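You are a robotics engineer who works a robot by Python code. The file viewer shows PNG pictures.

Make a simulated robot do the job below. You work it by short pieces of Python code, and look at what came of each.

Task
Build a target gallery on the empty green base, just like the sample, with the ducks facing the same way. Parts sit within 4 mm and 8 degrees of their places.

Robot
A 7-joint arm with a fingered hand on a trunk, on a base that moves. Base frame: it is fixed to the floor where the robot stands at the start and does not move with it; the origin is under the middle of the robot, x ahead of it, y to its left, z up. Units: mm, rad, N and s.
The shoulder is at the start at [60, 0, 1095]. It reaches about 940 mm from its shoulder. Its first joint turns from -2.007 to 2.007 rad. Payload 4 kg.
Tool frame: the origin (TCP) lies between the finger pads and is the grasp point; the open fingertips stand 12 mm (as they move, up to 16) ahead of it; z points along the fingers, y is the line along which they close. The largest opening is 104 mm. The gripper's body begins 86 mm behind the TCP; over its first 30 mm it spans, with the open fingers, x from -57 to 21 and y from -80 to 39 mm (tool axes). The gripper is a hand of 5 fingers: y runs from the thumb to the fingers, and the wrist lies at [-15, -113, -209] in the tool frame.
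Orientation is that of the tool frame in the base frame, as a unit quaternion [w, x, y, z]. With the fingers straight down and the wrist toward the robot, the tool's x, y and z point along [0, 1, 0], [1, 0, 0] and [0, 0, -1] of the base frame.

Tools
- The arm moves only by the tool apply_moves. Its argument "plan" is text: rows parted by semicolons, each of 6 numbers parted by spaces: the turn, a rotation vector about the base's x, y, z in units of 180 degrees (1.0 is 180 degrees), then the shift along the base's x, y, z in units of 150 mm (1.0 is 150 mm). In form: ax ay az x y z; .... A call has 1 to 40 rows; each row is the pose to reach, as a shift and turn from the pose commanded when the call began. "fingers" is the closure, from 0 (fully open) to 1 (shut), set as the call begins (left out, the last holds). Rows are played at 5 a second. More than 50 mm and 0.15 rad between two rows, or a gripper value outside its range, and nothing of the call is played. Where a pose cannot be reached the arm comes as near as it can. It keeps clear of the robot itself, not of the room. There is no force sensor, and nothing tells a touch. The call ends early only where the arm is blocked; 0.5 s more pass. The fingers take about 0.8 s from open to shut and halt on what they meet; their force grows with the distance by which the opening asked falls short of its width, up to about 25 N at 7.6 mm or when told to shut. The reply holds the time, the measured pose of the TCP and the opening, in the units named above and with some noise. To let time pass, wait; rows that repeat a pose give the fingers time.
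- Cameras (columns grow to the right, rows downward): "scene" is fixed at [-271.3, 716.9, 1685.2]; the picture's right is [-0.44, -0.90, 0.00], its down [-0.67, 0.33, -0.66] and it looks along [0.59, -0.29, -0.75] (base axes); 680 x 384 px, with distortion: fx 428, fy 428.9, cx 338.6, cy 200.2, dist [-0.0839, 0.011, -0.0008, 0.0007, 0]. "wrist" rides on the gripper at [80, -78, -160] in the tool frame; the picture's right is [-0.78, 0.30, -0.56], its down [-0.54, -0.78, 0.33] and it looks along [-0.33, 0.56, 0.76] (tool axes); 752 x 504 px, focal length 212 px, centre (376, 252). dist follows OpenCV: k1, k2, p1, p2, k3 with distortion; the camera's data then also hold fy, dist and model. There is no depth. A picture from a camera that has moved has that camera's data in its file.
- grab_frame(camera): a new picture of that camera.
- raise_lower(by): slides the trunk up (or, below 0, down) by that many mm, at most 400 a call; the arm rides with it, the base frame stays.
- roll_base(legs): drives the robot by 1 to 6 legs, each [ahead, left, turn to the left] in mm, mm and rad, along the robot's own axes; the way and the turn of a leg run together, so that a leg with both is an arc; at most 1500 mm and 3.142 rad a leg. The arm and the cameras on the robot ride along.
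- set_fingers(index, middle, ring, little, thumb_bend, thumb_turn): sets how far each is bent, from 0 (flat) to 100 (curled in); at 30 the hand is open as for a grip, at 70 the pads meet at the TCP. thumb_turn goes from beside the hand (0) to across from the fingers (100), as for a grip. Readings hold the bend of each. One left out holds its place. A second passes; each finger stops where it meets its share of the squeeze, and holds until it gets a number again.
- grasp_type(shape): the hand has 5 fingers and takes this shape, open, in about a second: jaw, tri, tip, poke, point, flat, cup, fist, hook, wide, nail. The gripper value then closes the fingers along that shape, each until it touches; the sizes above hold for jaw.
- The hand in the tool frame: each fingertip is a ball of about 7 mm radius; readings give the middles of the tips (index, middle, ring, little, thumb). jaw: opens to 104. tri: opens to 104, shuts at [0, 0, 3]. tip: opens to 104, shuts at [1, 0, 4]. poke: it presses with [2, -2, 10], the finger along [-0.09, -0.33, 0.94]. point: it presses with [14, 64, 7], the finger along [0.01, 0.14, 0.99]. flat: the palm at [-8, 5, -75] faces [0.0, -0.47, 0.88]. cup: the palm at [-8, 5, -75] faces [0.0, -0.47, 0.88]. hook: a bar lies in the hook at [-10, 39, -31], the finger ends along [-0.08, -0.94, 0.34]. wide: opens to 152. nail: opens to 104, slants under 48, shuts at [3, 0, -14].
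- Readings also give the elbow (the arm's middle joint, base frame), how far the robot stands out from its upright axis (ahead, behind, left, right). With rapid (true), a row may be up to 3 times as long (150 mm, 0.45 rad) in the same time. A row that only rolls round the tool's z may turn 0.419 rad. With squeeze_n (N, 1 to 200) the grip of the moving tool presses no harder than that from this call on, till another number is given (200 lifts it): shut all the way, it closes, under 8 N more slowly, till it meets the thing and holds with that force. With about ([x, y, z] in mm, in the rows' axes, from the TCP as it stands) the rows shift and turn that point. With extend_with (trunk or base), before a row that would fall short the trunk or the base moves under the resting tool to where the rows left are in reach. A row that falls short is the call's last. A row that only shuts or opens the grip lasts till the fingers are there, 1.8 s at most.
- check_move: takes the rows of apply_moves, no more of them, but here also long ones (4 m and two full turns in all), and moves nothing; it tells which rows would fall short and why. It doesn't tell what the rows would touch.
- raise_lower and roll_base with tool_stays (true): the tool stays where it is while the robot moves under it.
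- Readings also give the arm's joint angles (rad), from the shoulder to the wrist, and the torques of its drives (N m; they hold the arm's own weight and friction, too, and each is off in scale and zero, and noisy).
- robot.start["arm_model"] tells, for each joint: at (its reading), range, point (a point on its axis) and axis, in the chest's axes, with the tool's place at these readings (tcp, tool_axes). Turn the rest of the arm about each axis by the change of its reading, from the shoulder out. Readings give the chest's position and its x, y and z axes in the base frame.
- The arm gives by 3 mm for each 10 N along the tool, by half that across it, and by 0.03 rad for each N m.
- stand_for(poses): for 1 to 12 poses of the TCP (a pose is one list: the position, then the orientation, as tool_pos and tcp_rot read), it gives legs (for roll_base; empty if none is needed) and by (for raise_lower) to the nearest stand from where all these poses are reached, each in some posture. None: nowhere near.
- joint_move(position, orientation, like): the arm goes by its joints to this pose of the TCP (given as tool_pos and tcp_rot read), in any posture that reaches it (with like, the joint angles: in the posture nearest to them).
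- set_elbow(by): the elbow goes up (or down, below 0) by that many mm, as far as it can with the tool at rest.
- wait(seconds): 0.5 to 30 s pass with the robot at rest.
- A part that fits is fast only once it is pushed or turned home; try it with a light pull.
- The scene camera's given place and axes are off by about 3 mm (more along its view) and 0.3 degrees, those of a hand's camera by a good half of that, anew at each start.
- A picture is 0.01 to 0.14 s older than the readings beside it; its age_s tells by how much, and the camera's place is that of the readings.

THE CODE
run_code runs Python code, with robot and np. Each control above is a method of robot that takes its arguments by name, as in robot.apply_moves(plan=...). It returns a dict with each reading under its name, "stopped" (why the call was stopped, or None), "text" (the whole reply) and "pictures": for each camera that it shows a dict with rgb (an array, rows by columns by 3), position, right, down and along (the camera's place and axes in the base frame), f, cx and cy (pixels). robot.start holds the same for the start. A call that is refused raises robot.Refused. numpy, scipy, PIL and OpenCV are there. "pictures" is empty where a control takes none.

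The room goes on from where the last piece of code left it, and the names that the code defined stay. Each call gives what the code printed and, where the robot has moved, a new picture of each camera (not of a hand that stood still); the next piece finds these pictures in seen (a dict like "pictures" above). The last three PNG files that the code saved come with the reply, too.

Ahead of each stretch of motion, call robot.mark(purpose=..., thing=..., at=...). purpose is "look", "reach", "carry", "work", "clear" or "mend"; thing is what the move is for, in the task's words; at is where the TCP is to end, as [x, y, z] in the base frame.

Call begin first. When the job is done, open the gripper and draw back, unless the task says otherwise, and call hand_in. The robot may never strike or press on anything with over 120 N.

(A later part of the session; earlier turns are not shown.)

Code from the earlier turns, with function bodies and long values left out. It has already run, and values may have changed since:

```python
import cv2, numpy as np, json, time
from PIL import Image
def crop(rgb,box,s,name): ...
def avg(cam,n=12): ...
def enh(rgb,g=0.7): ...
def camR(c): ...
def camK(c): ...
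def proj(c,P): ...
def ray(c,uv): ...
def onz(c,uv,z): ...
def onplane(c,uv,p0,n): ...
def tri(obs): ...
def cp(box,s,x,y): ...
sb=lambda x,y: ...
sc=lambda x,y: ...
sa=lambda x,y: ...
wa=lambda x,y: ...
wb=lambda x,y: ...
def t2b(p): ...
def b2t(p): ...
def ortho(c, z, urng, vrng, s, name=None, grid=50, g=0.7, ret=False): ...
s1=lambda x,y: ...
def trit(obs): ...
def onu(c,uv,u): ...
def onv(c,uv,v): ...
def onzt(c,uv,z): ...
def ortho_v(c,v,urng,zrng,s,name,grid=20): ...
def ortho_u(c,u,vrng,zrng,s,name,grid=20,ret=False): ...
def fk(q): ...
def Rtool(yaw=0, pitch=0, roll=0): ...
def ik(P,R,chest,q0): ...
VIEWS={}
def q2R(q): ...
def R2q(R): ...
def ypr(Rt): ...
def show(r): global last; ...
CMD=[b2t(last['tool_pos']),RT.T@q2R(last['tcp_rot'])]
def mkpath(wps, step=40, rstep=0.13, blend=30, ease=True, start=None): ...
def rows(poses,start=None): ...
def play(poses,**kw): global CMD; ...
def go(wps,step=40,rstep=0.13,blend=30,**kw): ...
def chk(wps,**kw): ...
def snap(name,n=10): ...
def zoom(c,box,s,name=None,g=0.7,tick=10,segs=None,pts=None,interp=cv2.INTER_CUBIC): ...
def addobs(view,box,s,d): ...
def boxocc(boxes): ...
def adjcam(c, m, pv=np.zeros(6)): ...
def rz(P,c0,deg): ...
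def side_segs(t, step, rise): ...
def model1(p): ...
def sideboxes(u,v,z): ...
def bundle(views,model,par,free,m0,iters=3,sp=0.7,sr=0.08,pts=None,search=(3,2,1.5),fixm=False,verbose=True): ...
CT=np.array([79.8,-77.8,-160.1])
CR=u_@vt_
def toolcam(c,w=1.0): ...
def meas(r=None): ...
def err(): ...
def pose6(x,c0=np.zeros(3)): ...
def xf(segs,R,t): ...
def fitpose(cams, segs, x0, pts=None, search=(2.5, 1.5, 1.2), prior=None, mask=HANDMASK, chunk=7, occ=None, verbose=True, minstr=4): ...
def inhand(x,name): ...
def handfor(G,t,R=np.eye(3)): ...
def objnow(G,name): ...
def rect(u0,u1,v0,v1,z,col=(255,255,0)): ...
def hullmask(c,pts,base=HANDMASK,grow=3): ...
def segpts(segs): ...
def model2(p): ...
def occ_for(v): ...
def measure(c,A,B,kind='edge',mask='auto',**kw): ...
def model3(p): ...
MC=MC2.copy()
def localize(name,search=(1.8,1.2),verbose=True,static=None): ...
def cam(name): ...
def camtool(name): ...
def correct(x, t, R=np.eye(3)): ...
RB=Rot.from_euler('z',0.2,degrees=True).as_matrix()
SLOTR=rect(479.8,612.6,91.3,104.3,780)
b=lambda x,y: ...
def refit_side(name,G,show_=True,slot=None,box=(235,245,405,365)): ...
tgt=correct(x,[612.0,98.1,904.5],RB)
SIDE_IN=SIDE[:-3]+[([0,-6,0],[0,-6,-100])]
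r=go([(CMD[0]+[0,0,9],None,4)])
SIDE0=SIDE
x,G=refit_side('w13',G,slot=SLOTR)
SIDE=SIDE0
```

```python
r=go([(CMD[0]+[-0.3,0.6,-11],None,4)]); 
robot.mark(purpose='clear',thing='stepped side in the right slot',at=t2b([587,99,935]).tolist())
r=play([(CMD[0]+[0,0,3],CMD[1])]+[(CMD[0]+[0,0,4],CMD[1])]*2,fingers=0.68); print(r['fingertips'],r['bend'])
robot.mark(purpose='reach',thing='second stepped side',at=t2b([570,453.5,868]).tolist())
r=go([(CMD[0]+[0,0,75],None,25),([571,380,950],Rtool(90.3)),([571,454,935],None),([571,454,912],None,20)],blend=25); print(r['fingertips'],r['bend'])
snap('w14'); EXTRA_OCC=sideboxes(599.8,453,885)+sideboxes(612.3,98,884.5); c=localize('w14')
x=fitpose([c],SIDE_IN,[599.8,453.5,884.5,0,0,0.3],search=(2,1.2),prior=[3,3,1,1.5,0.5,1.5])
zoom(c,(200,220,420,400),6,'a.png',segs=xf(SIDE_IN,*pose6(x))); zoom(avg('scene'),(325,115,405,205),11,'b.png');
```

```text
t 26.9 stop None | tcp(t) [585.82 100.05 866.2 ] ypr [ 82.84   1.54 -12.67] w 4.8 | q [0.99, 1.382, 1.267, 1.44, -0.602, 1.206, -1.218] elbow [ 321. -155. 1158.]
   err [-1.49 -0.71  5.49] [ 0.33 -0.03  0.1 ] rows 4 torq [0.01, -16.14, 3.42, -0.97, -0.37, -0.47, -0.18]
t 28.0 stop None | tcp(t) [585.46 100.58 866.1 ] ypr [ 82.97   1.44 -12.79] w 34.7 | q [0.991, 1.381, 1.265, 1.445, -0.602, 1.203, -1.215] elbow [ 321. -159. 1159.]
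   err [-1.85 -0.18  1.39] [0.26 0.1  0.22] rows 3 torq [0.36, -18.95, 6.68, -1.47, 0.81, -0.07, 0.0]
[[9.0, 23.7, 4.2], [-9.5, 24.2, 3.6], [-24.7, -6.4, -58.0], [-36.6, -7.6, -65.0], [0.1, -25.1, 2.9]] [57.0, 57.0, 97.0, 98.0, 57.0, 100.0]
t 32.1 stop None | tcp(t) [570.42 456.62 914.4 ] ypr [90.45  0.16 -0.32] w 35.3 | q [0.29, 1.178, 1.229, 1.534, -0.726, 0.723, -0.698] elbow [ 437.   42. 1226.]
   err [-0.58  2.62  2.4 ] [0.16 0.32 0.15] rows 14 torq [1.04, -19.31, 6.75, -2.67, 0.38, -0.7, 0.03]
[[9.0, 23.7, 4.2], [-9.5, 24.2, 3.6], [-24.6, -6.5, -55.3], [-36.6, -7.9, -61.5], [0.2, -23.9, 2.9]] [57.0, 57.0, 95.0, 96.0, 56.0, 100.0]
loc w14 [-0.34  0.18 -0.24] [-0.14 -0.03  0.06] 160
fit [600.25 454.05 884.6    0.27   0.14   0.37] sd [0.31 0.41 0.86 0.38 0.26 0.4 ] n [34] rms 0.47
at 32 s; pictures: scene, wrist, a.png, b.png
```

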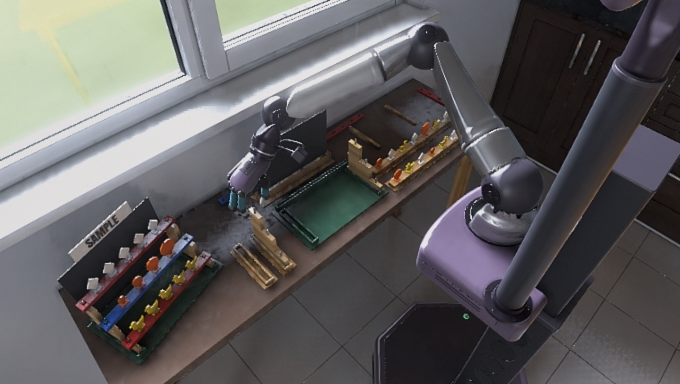

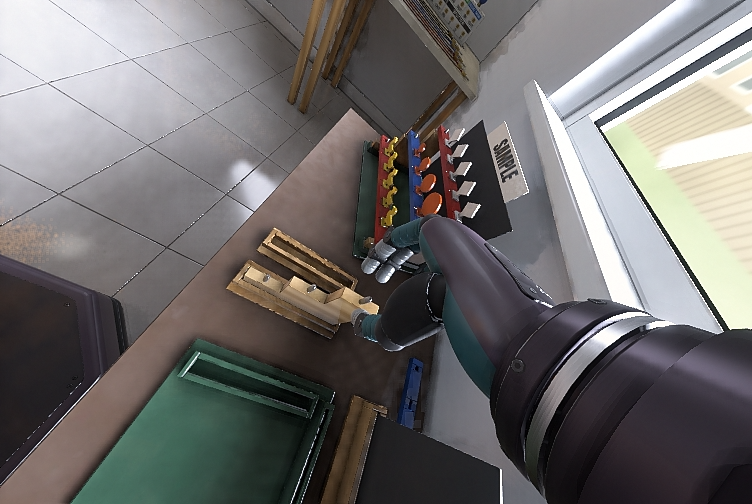

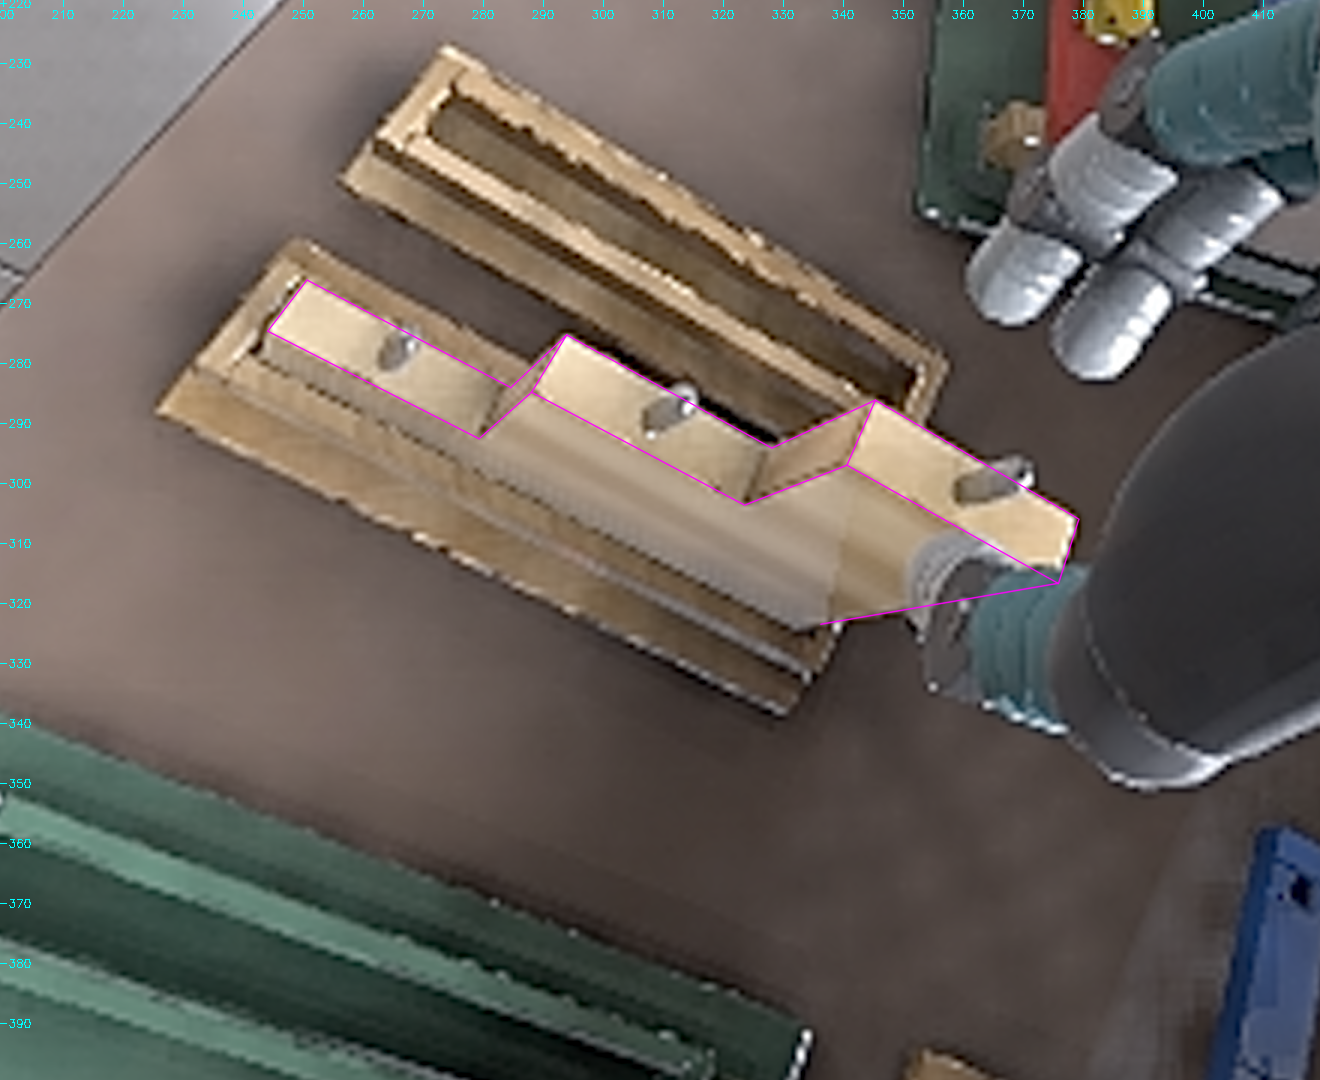

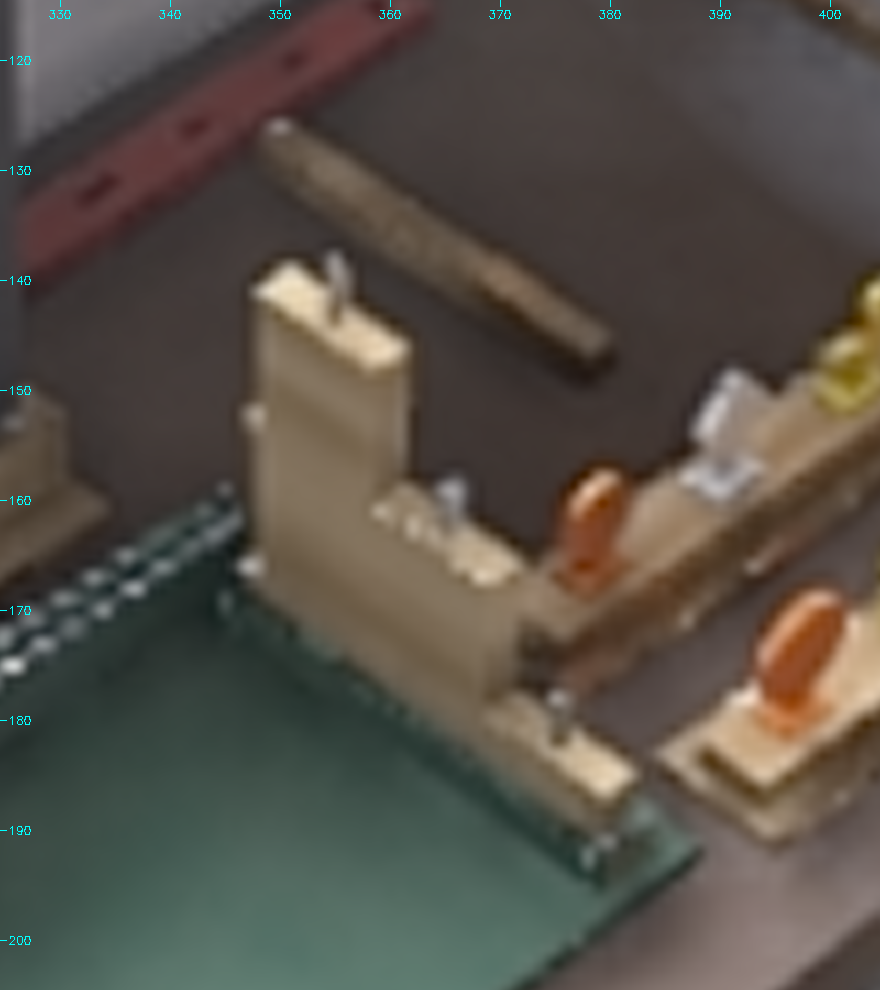

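```python
r=go([([570.5,454.6,866],None,20)])
r=play([(CMD[0],CMD[1])],fingers=1.0,squeeze_n=10); print(r['fingertips'],r['bend'])
snap('w15'); c=localize('w15'); x=fitpose([c],SIDE_IN,x,search=(2,1.2),prior=[3,3,1,1.5,1.5,1.5]); G=inhand(x,'w15')
robot.mark(purpose='carry',thing='second stepped side to the left slot of the green base',at=t2b([582,355,868]).tolist())
r=go([(CMD[0]+[0,0,36],None,10)]); print(r['fingertips'],r['bend'])
EXTRA_OCC=sideboxes(612.3,98,884.5)
snap('w16'); x,G=refit_side('w16',G)
```

```text
t 33.3 stop None | tcp(t) [568.11 455.54 866.8 ] ypr [90.45  0.16 -0.32] w 35.3 | q [0.269, 1.241, 1.159, 1.546, -0.761, 0.639, -0.716] elbow [ 451.   43. 1208.]
   err [-2.39  0.94  0.8 ] [0.16 0.32 0.15] rows 3 torq [0.37, -18.61, 6.36, -2.13, 0.24, -0.74, -0.04]
t 35.2 stop None | tcp(t) [568.28 455.39 866.4 ] ypr [90.45  0.16 -0.32] w 9.8 | q [0.269, 1.241, 1.159, 1.546, -0.761, 0.639, -0.717] elbow [ 451.   43. 1208.]
   err [-2.22  0.79  0.4 ] [0.16 0.32 0.15] rows 1 torq [0.56, -19.01, 6.71, -2.42, 0.3, -0.81, 0.02]
[[8.7, 9.8, 4.3], [-7.9, 8.6, 3.4], [-24.7, -6.6, -58.7], [-36.0, -8.0, -65.3], [-0.3, -13.3, 2.0]] [69.0, 69.0, 97.0, 98.0, 65.0, 100.0]
loc w15 [-0.8   0.73 -0.12] [-0.14  0.01  0.04] 166
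fit [599.44 453.47 884.21   0.37  -0.26   0.27] sd [0.49 0.49 0.92 0.39 0.38 0.38] n [32] rms 0.6
t 36.7 stop None | tcp(t) [569.82 454.61 903.1 ] ypr [90.45  0.15 -0.21] w 7.7 | q [0.286, 1.199, 1.213, 1.541, -0.745, 0.698, -0.698] elbow [ 443.   44. 1222.]
   err [-0.68  0.01  1.1 ] [0.15 0.21 0.15] rows 5 torq [0.79, -19.59, 7.2, -3.14, 0.46, -0.63, 0.05]
[[8.4, 8.7, 4.3], [-9.4, 9.5, 3.9], [-25.5, -4.3, -66.2], [-36.6, -6.1, -71.7], [0.0, -14.1, 3.1]] [68.0, 69.0, 100.0, 100.0, 66.0, 100.0]
fit [601.04 453.07 921.54   0.58  -1.93   0.53] sd [0.41 0.47 1.01 0.15 0.26 0.12] n [61] rms 0.75
change in hand [ 0.2  -1.6   0.25] front bottom [473.49 453.12 796.18] back bottom [605.11 454.32 800.62]
tips on piece [[-41.6, 11.0, -21.8], [-23.8, 11.8, -22.1], [-33.1, -11.8, -20.7]]
at 37 s; pictures: scene, wrist, a.png
```

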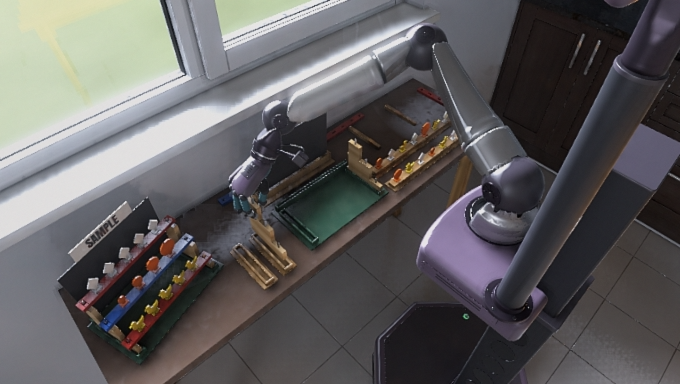

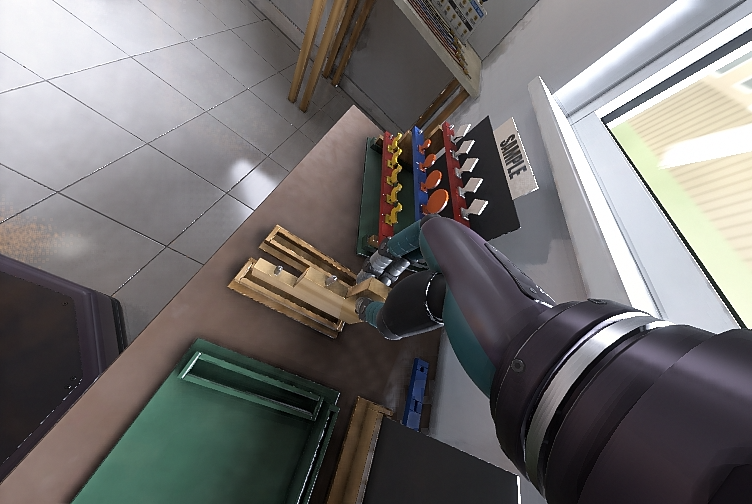

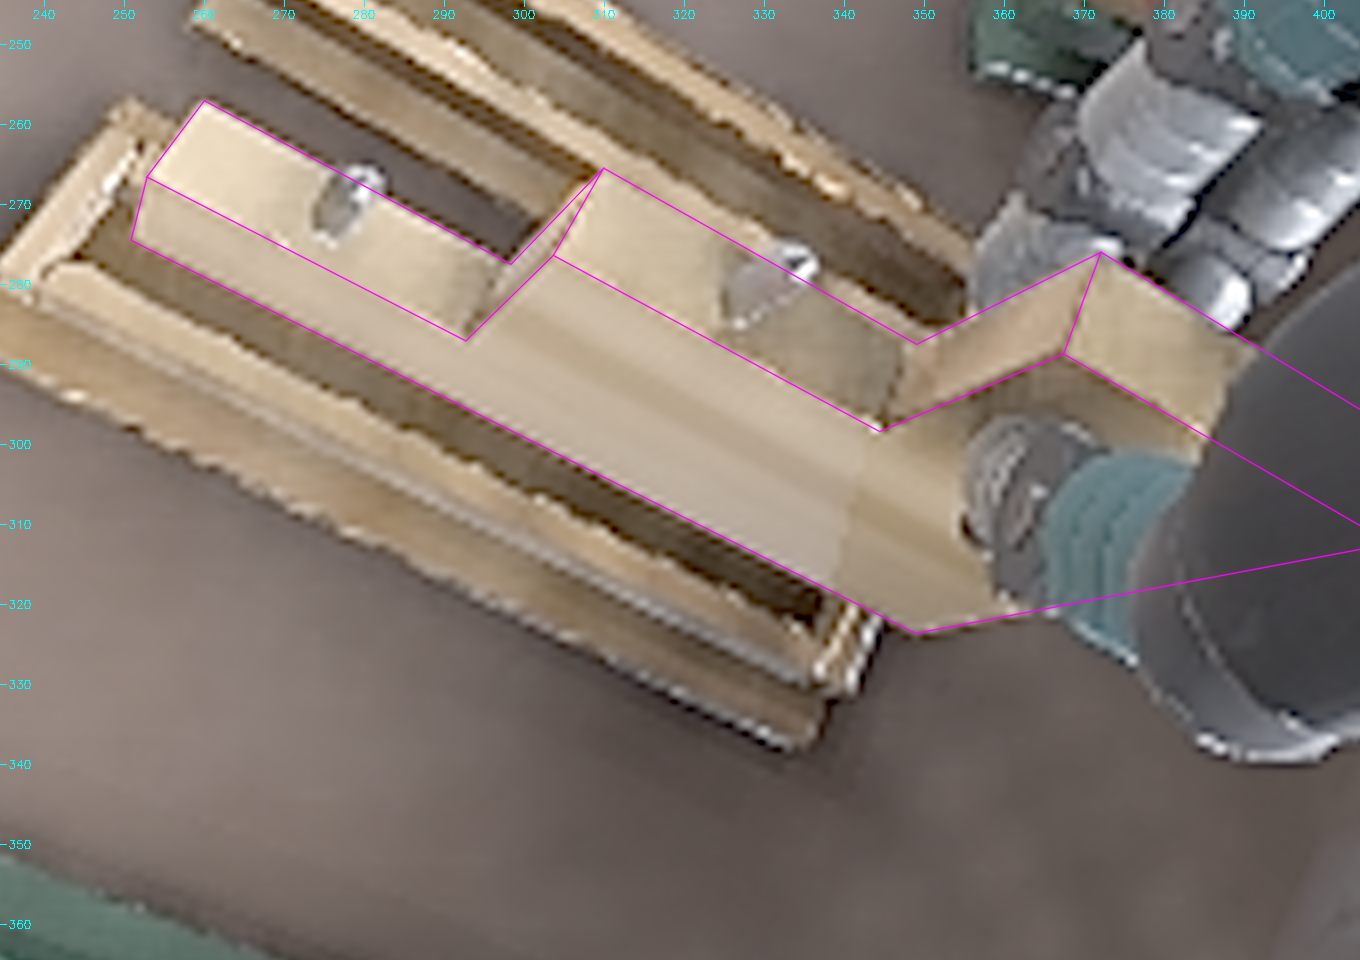

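```python
SLOTL=rect(479.3,612.1,347.2,360.2,780)
t1=correct(x,[611.5,365,921],RB); t2=correct(x,[611.5,353.9,908],RB)
r=go([t1,t2+(8,)],step=25,blend=10); print(r['fingertips'],r['bend'])
snap('w17'); x,G=refit_side('w17',G,slot=SLOTL)
```

```text
t 38.7 stop None | tcp(t) [577.73 355.91 889.3 ] ypr [90.12 -0.77 -1.85] w 7.7 | q [0.525, 1.241, 1.25, 1.618, -0.724, 0.782, -0.853] elbow [ 417.  -33. 1210.]
   err [-2.6   0.5  -0.18] [-0.19 -0.08  0.15] rows 7 torq [0.57, -17.94, 6.84, -2.47, 0.46, -0.61, -0.02]
[[8.4, 8.7, 4.3], [-9.4, 9.5, 3.9], [-25.5, -4.3, -66.2], [-36.6, -6.1, -71.7], [0.0, -14.1, 3.1]] [68.0, 69.0, 100.0, 100.0, 66.0, 100.0]
fit [610.25 354.46 906.61  -0.23  -0.35   0.04] sd [0.38 0.42 0.95 0.14 0.26 0.12] n [62] rms 0.66
change in hand [-0.12 -0.13 -0.12] front bottom [479.29 353.91 784.81] back bottom [610.99 353.99 785.61]
tips on piece [[-41.6, 10.8, -21.1], [-23.8, 11.6, -21.5], [-33.1, -12.0, -20.1]]
at 39 s; pictures: scene, wrist, a.png
```

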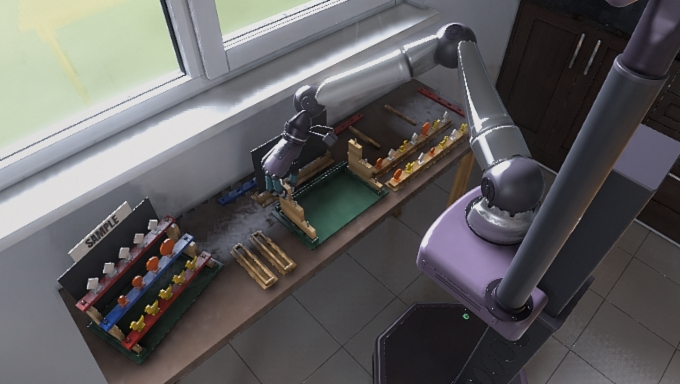

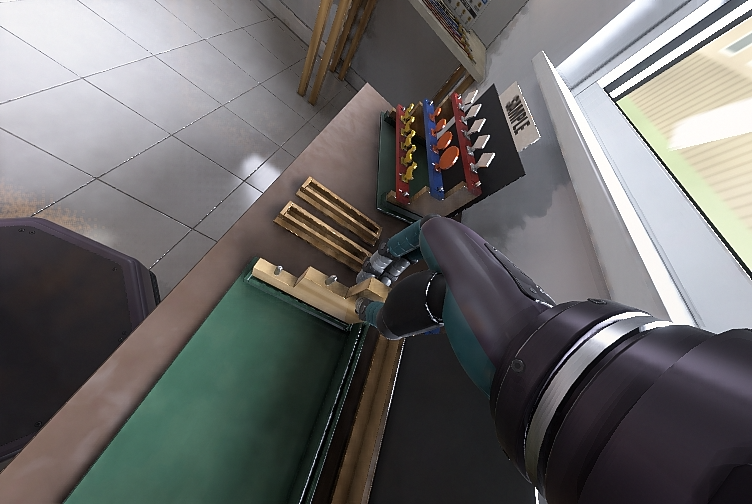

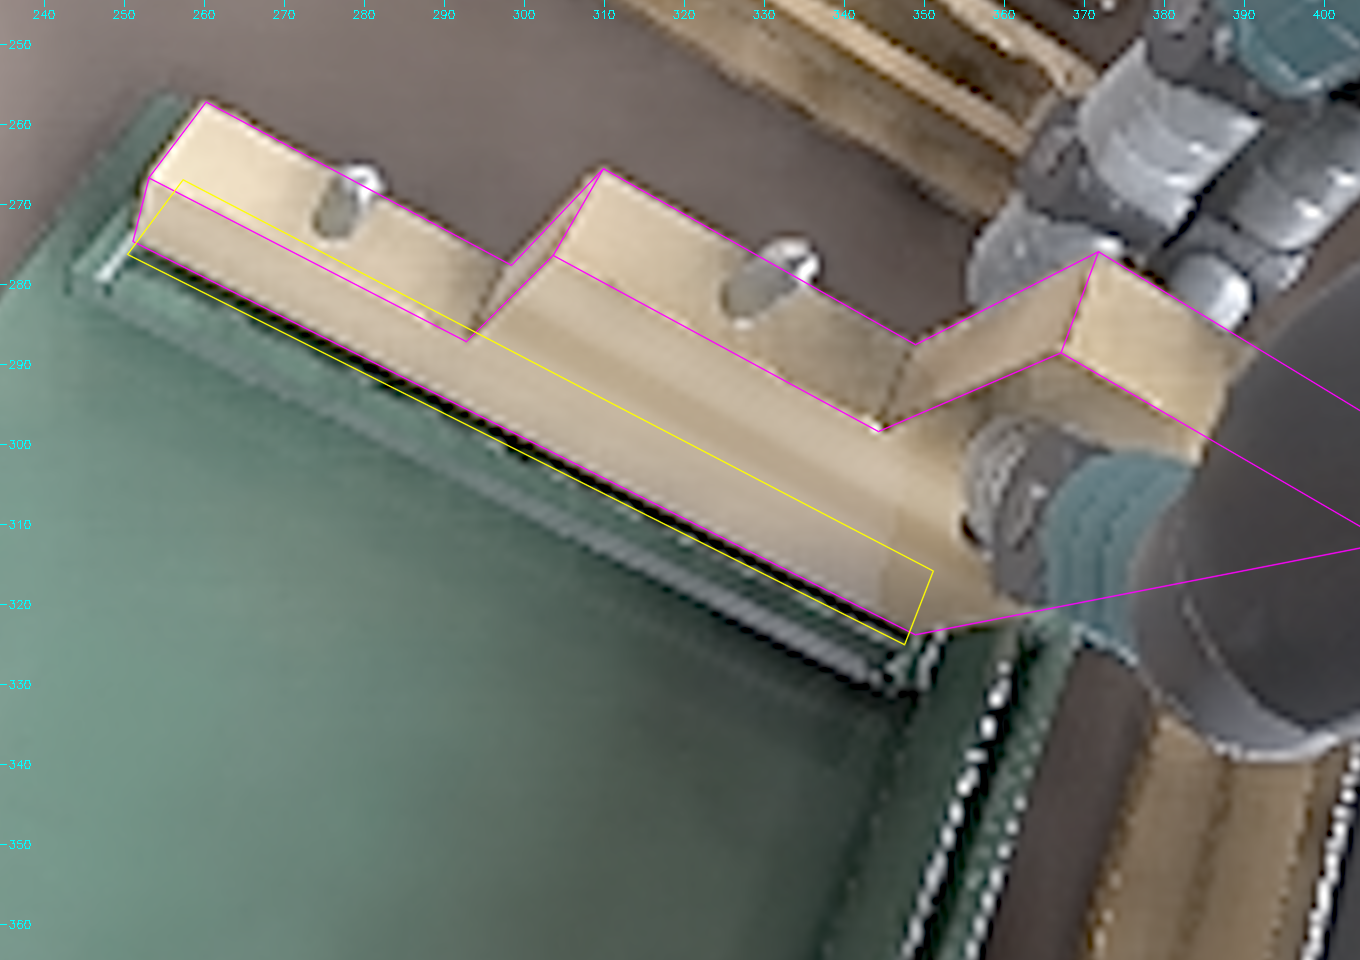

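```python
robot.mark(purpose='work',thing='press the stepped side home in the left slot',at=t2b(meas()[0]+[1,0,-22]).tolist())
t1=correct(x,[611.6,353.9,903],RB); t2=correct(x,[611.6,353.9,879],RB)
r=go([t1+(4,),t2+(5,)],blend=1); print(r['fingertips'],r['bend'])
snap('w18'); SIDE=SIDE_IN; x,G=refit_side('w18',G,slot=SLOTL); SIDE=SIDE0
```

```text
t 40.3 stop None | tcp(t) [579.74 355.3  867.4 ] ypr [90.11 -0.13 -2.22] w 7.1 | q [0.517, 1.285, 1.218, 1.602, -0.735, 0.757, -0.88] elbow [ 422.  -34. 1198.]
   err [-1.83  0.47  5.34] [ 0.22 -0.06 -0.03] rows 7 torq [1.3, -16.05, 3.7, -1.51, -0.3, -0.39, -0.18]
[[8.4, 8.7, 4.3], [-9.4, 9.5, 3.9], [-25.5, -4.3, -66.2], [-36.6, -6.1, -71.7], [0.0, -14.1, 3.1]] [68.0, 68.0, 100.0, 100.0, 66.0, 100.0]
fit [613.13 354.28 882.93  -0.45   0.8    0.24] sd [0.56 0.64 1.52 0.37 0.44 0.24] n [44] rms 0.72
change in hand [-0.74  0.81  0.25] front bottom [479.76 352.77 763.78] back bottom [611.45 353.32 761.95]
tips on piece [[-41.9, 9.9, -19.9], [-24.1, 10.6, -20.0], [-33.5, -12.9, -19.0]]
at 40 s; pictures: scene, wrist, a.png
```

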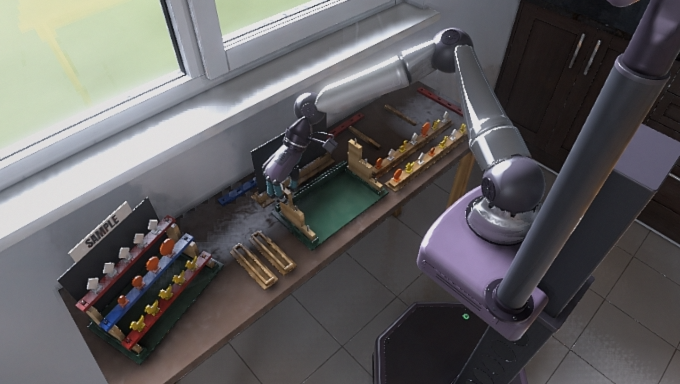

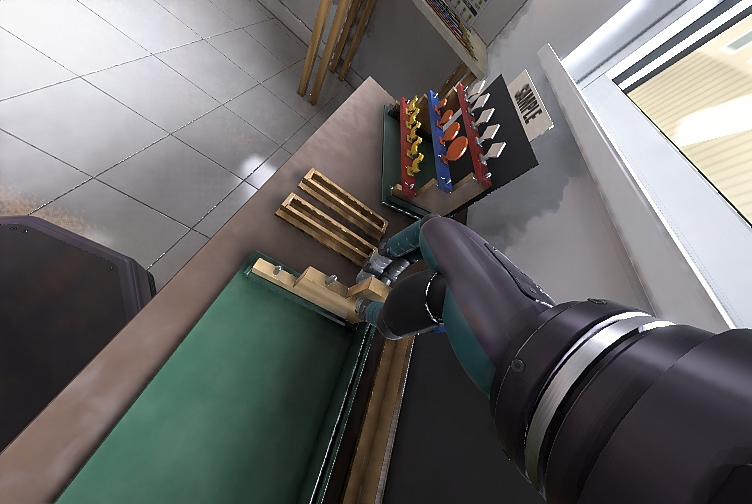

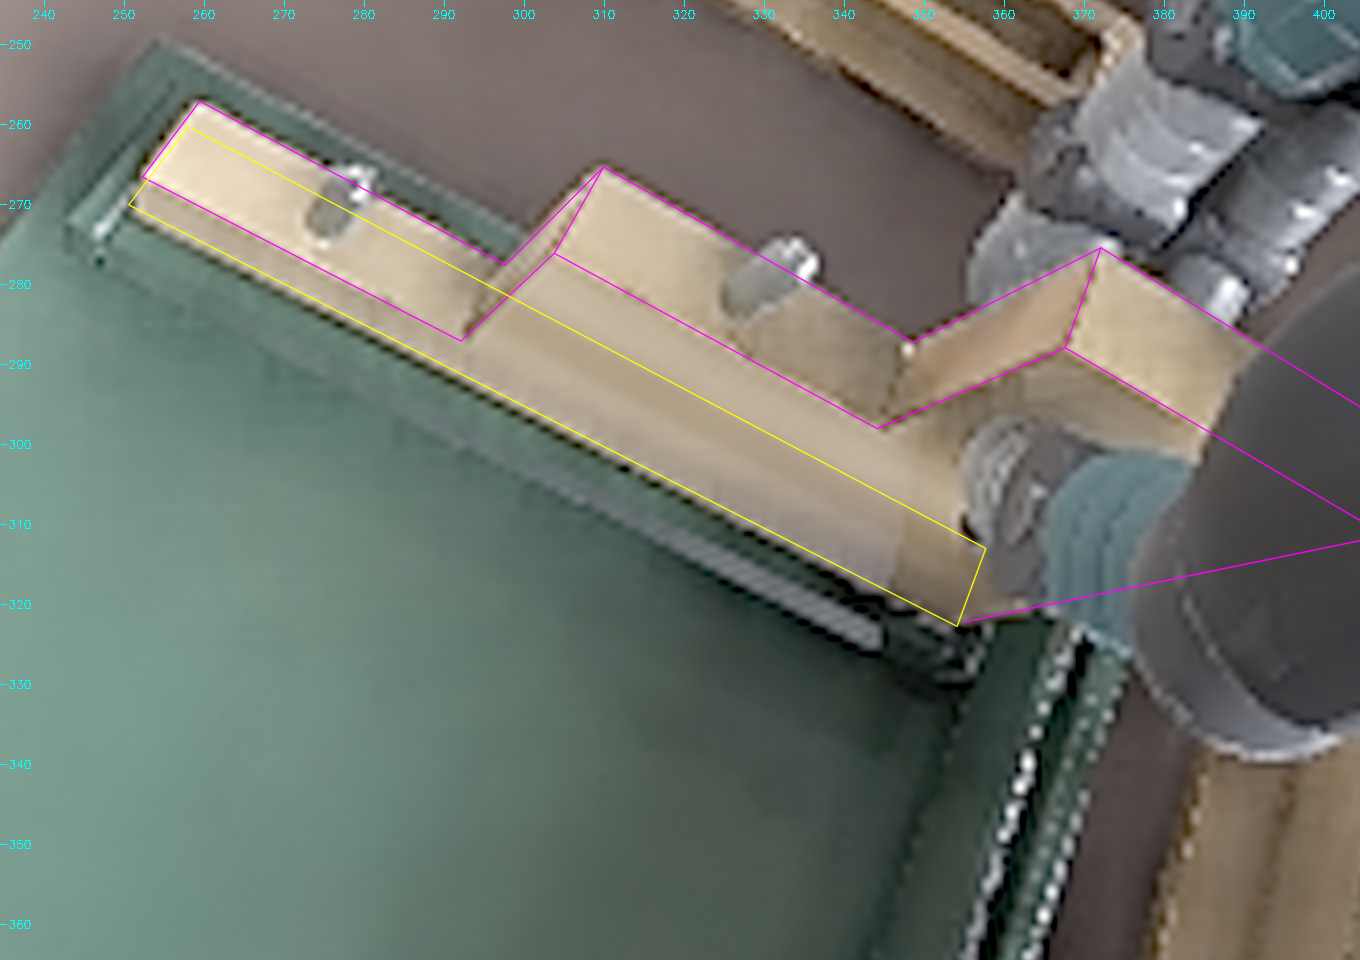

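```python
EXTRA_OCC=sideboxes(599.8,453,885)+sideboxes(599.8,513,885)
for v in ('w0','w1','w2','w3','w4'): localize(v)
EXTRA_OCC=sideboxes(612.3,98,884.5)+sideboxes(611.8,354,884.5)
ims=[ortho(cam(v),768,(745,830),(250,480),6,grid=10,g=0.55,ret=True) for v in ('w2','w3','w4')]
Image.fromarray(np.vstack(ims)).save('a.png')
ims=[ortho(cam(v),768,(750,825),(-140,170),5,grid=10,g=0.55,ret=True) for v in ('w0','w2','w10','w12')]
Image.fromarray(np.vstack(ims)).save('b.png')
ims=[ortho(cam(v),0,(600,1000),(-2200,-800),1,grid=50,g=0.6,ret=True) for v in ('w0','w1')]
Image.fromarray(np.vstack(ims)).save('c.png')
```

```text
loc w0 [ 0.26 -0.28 -0.11] [-0.01  0.02 -0.01] 166
loc w1 [-0.63  0.12  0.14] [-0.    0.09  0.06] 140
loc w2 [-0.25  0.5  -0.53] [-0.04 -0.12 -0.06] 137
loc w3 [ 0.18 -0.17  0.14] [0.04 0.04 0.01] 150
loc w4 [ 0.45 -0.4   0.17] [0.02 0.07 0.07] 154
at 40 s; pictures: a.png, b.png, c.png
```

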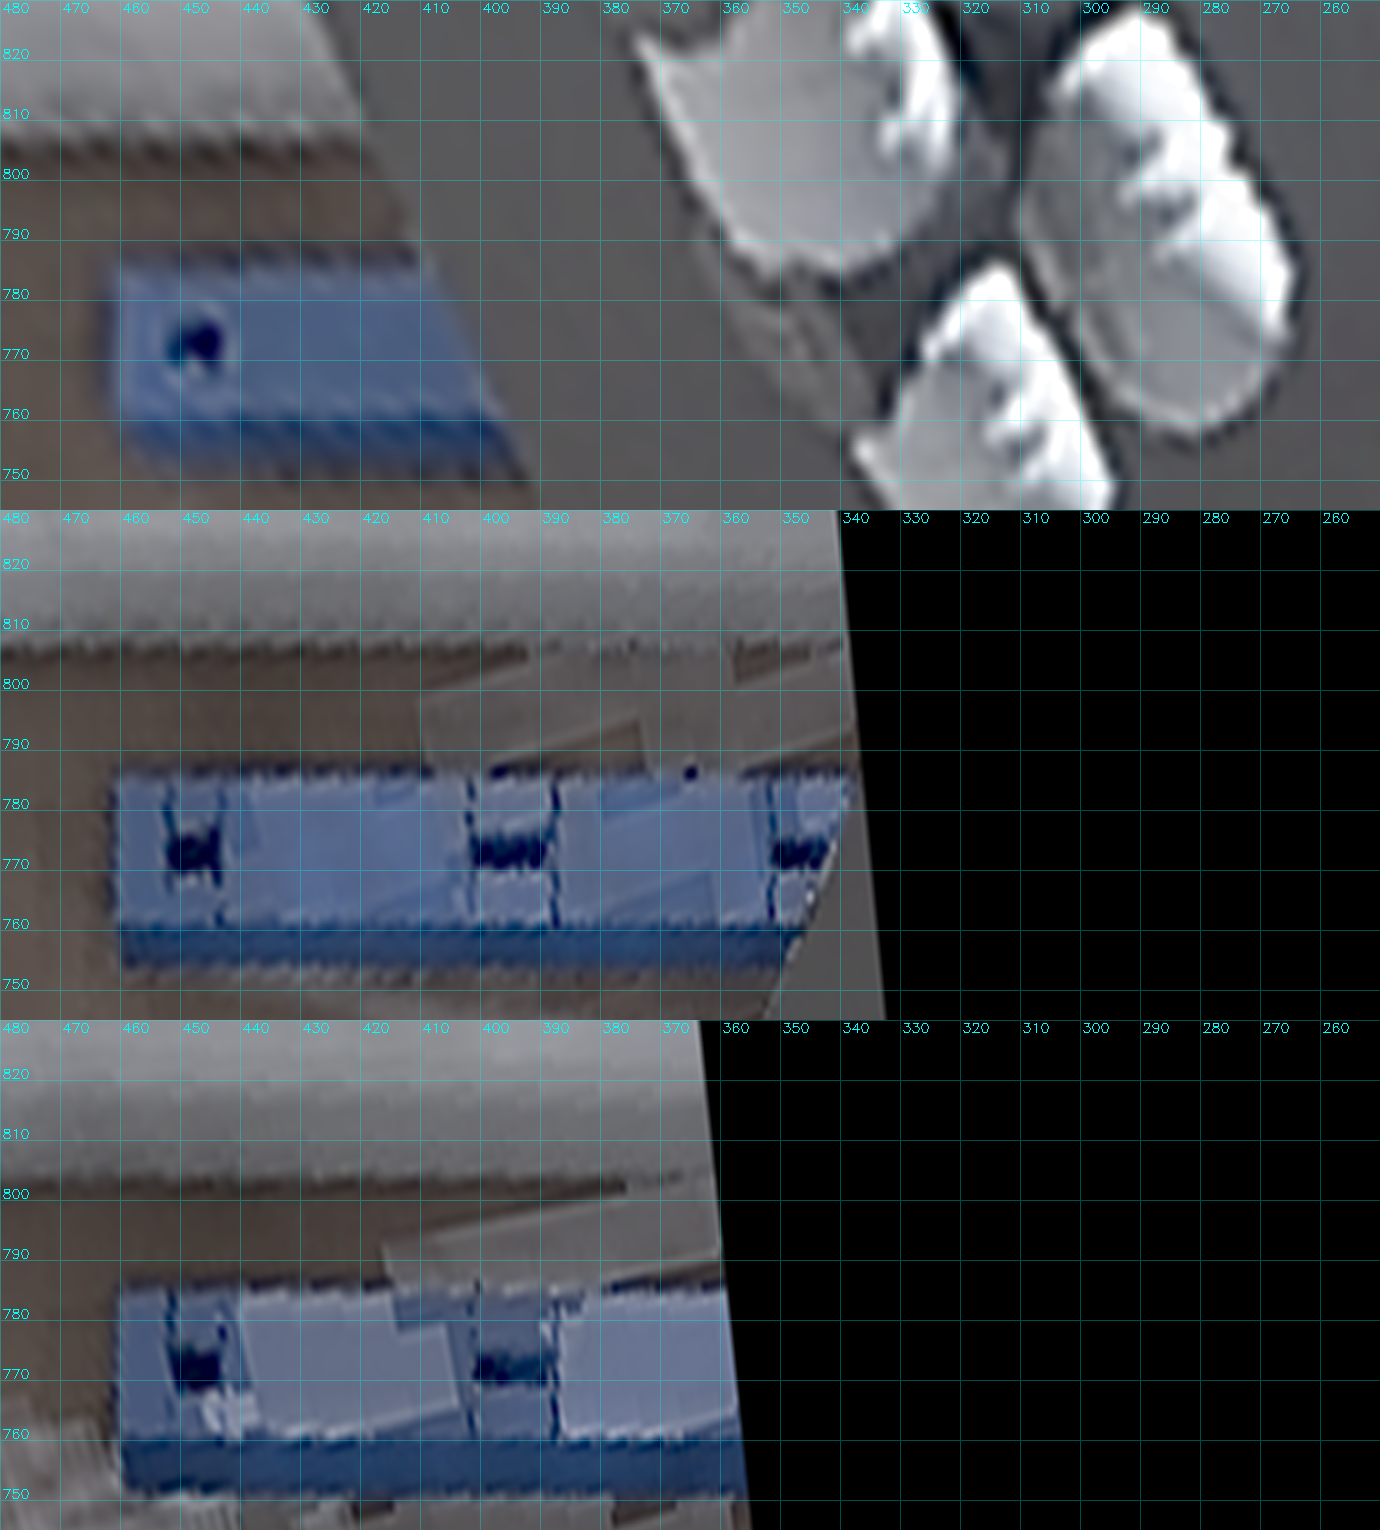

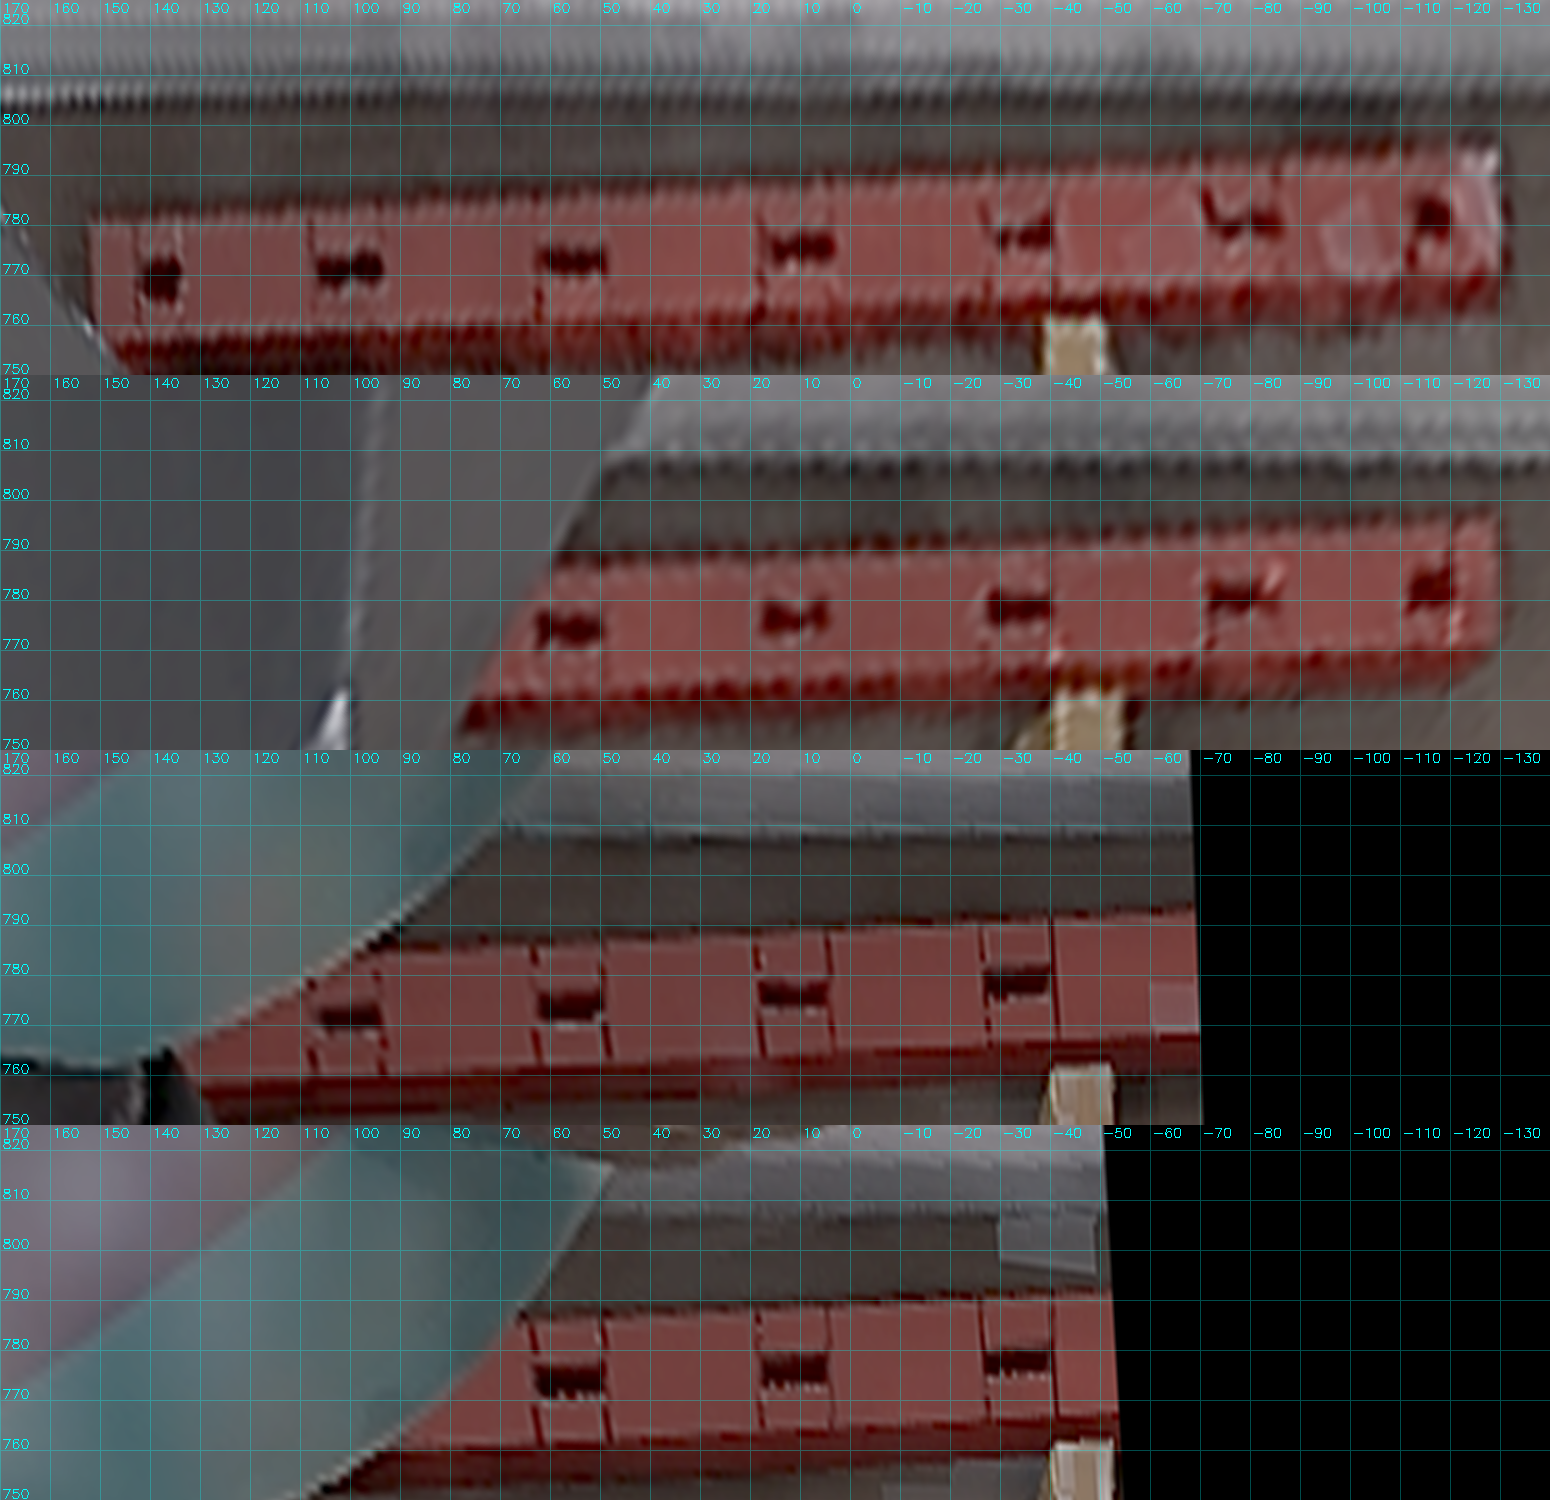

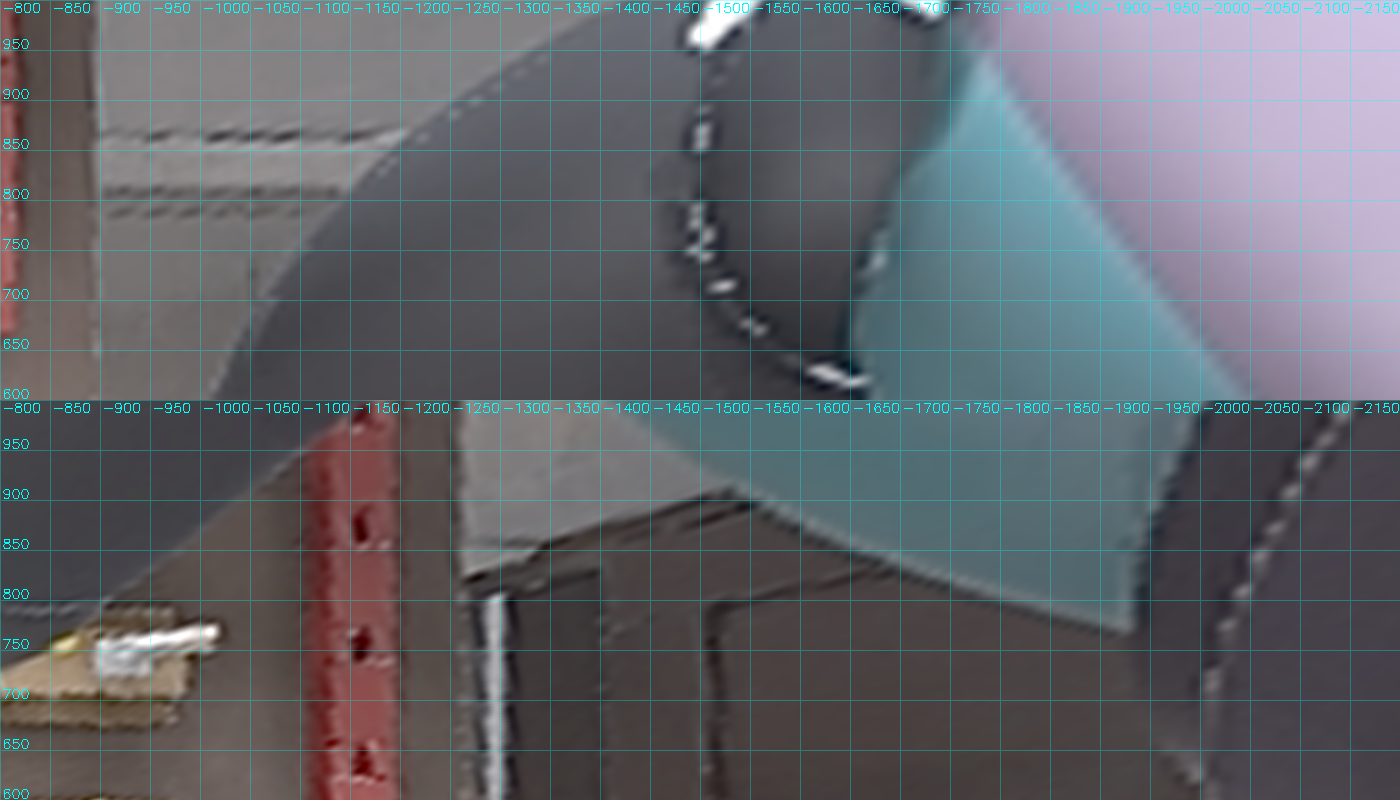

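```python
ims=[zoom(VIEWS['w3'],(495,70,595,150),8),zoom(VIEWS['w17'],(515,35,615,115),8)]
ims2=[zoom(VIEWS['w14'],(505,65,605,145),8),zoom(VIEWS['w7'],(505,45,605,125),8)]
Image.fromarray(np.vstack([np.hstack(ims),np.hstack(ims2)])).save('a.png')
def handview(name):
    c=dict(VIEWS[name]); c['position']=CT.copy(); c['right'],c['down'],c['along']=CR; return adjcam(c,MC)
def handprofile(name,xp,s=5):
    c=handview(name); ys=-90+(np.arange(int(170*s))+.5)/s; zs=-130+(np.arange(int(150*s))+.5)/s; ZZ,YY=np.meshgrid(zs,ys,indexing='ij')
    uv=proj(c,np.stack([np.full_like(YY,xp),YY,ZZ],-1)).astype(np.float32); im=cv2.remap(enh(c['rgb']),uv[...,0],uv[...,1],cv2.INTER_CUBIC); ov=im.copy()
    for y in range(-90,81,10): X=int((y+90)*s); cv2.line(ov,(X,0),(X,im.shape[0]),(0,255,255),1); [cv2.putText(i,str(y),(X+2,12),0,0.4,(0,255,255),1) for i in (im,ov)]
    for z in range(-130,21,10): Y=int((z+130)*s); cv2.line(ov,(0,Y),(im.shape[1],Y),(0,255,255),1); [cv2.putText(i,str(z),(2,Y-2),0,0.4,(0,255,255),1) for i in (im,ov)]
    return cv2.addWeighted(im,0.7,ov,0.3,0)
Image.fromarray(np.hstack([handprofile('w1',14),handprofile('w2',15)])).save('b.png')
```

```text
at 40 s; pictures: a.png, b.png
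```

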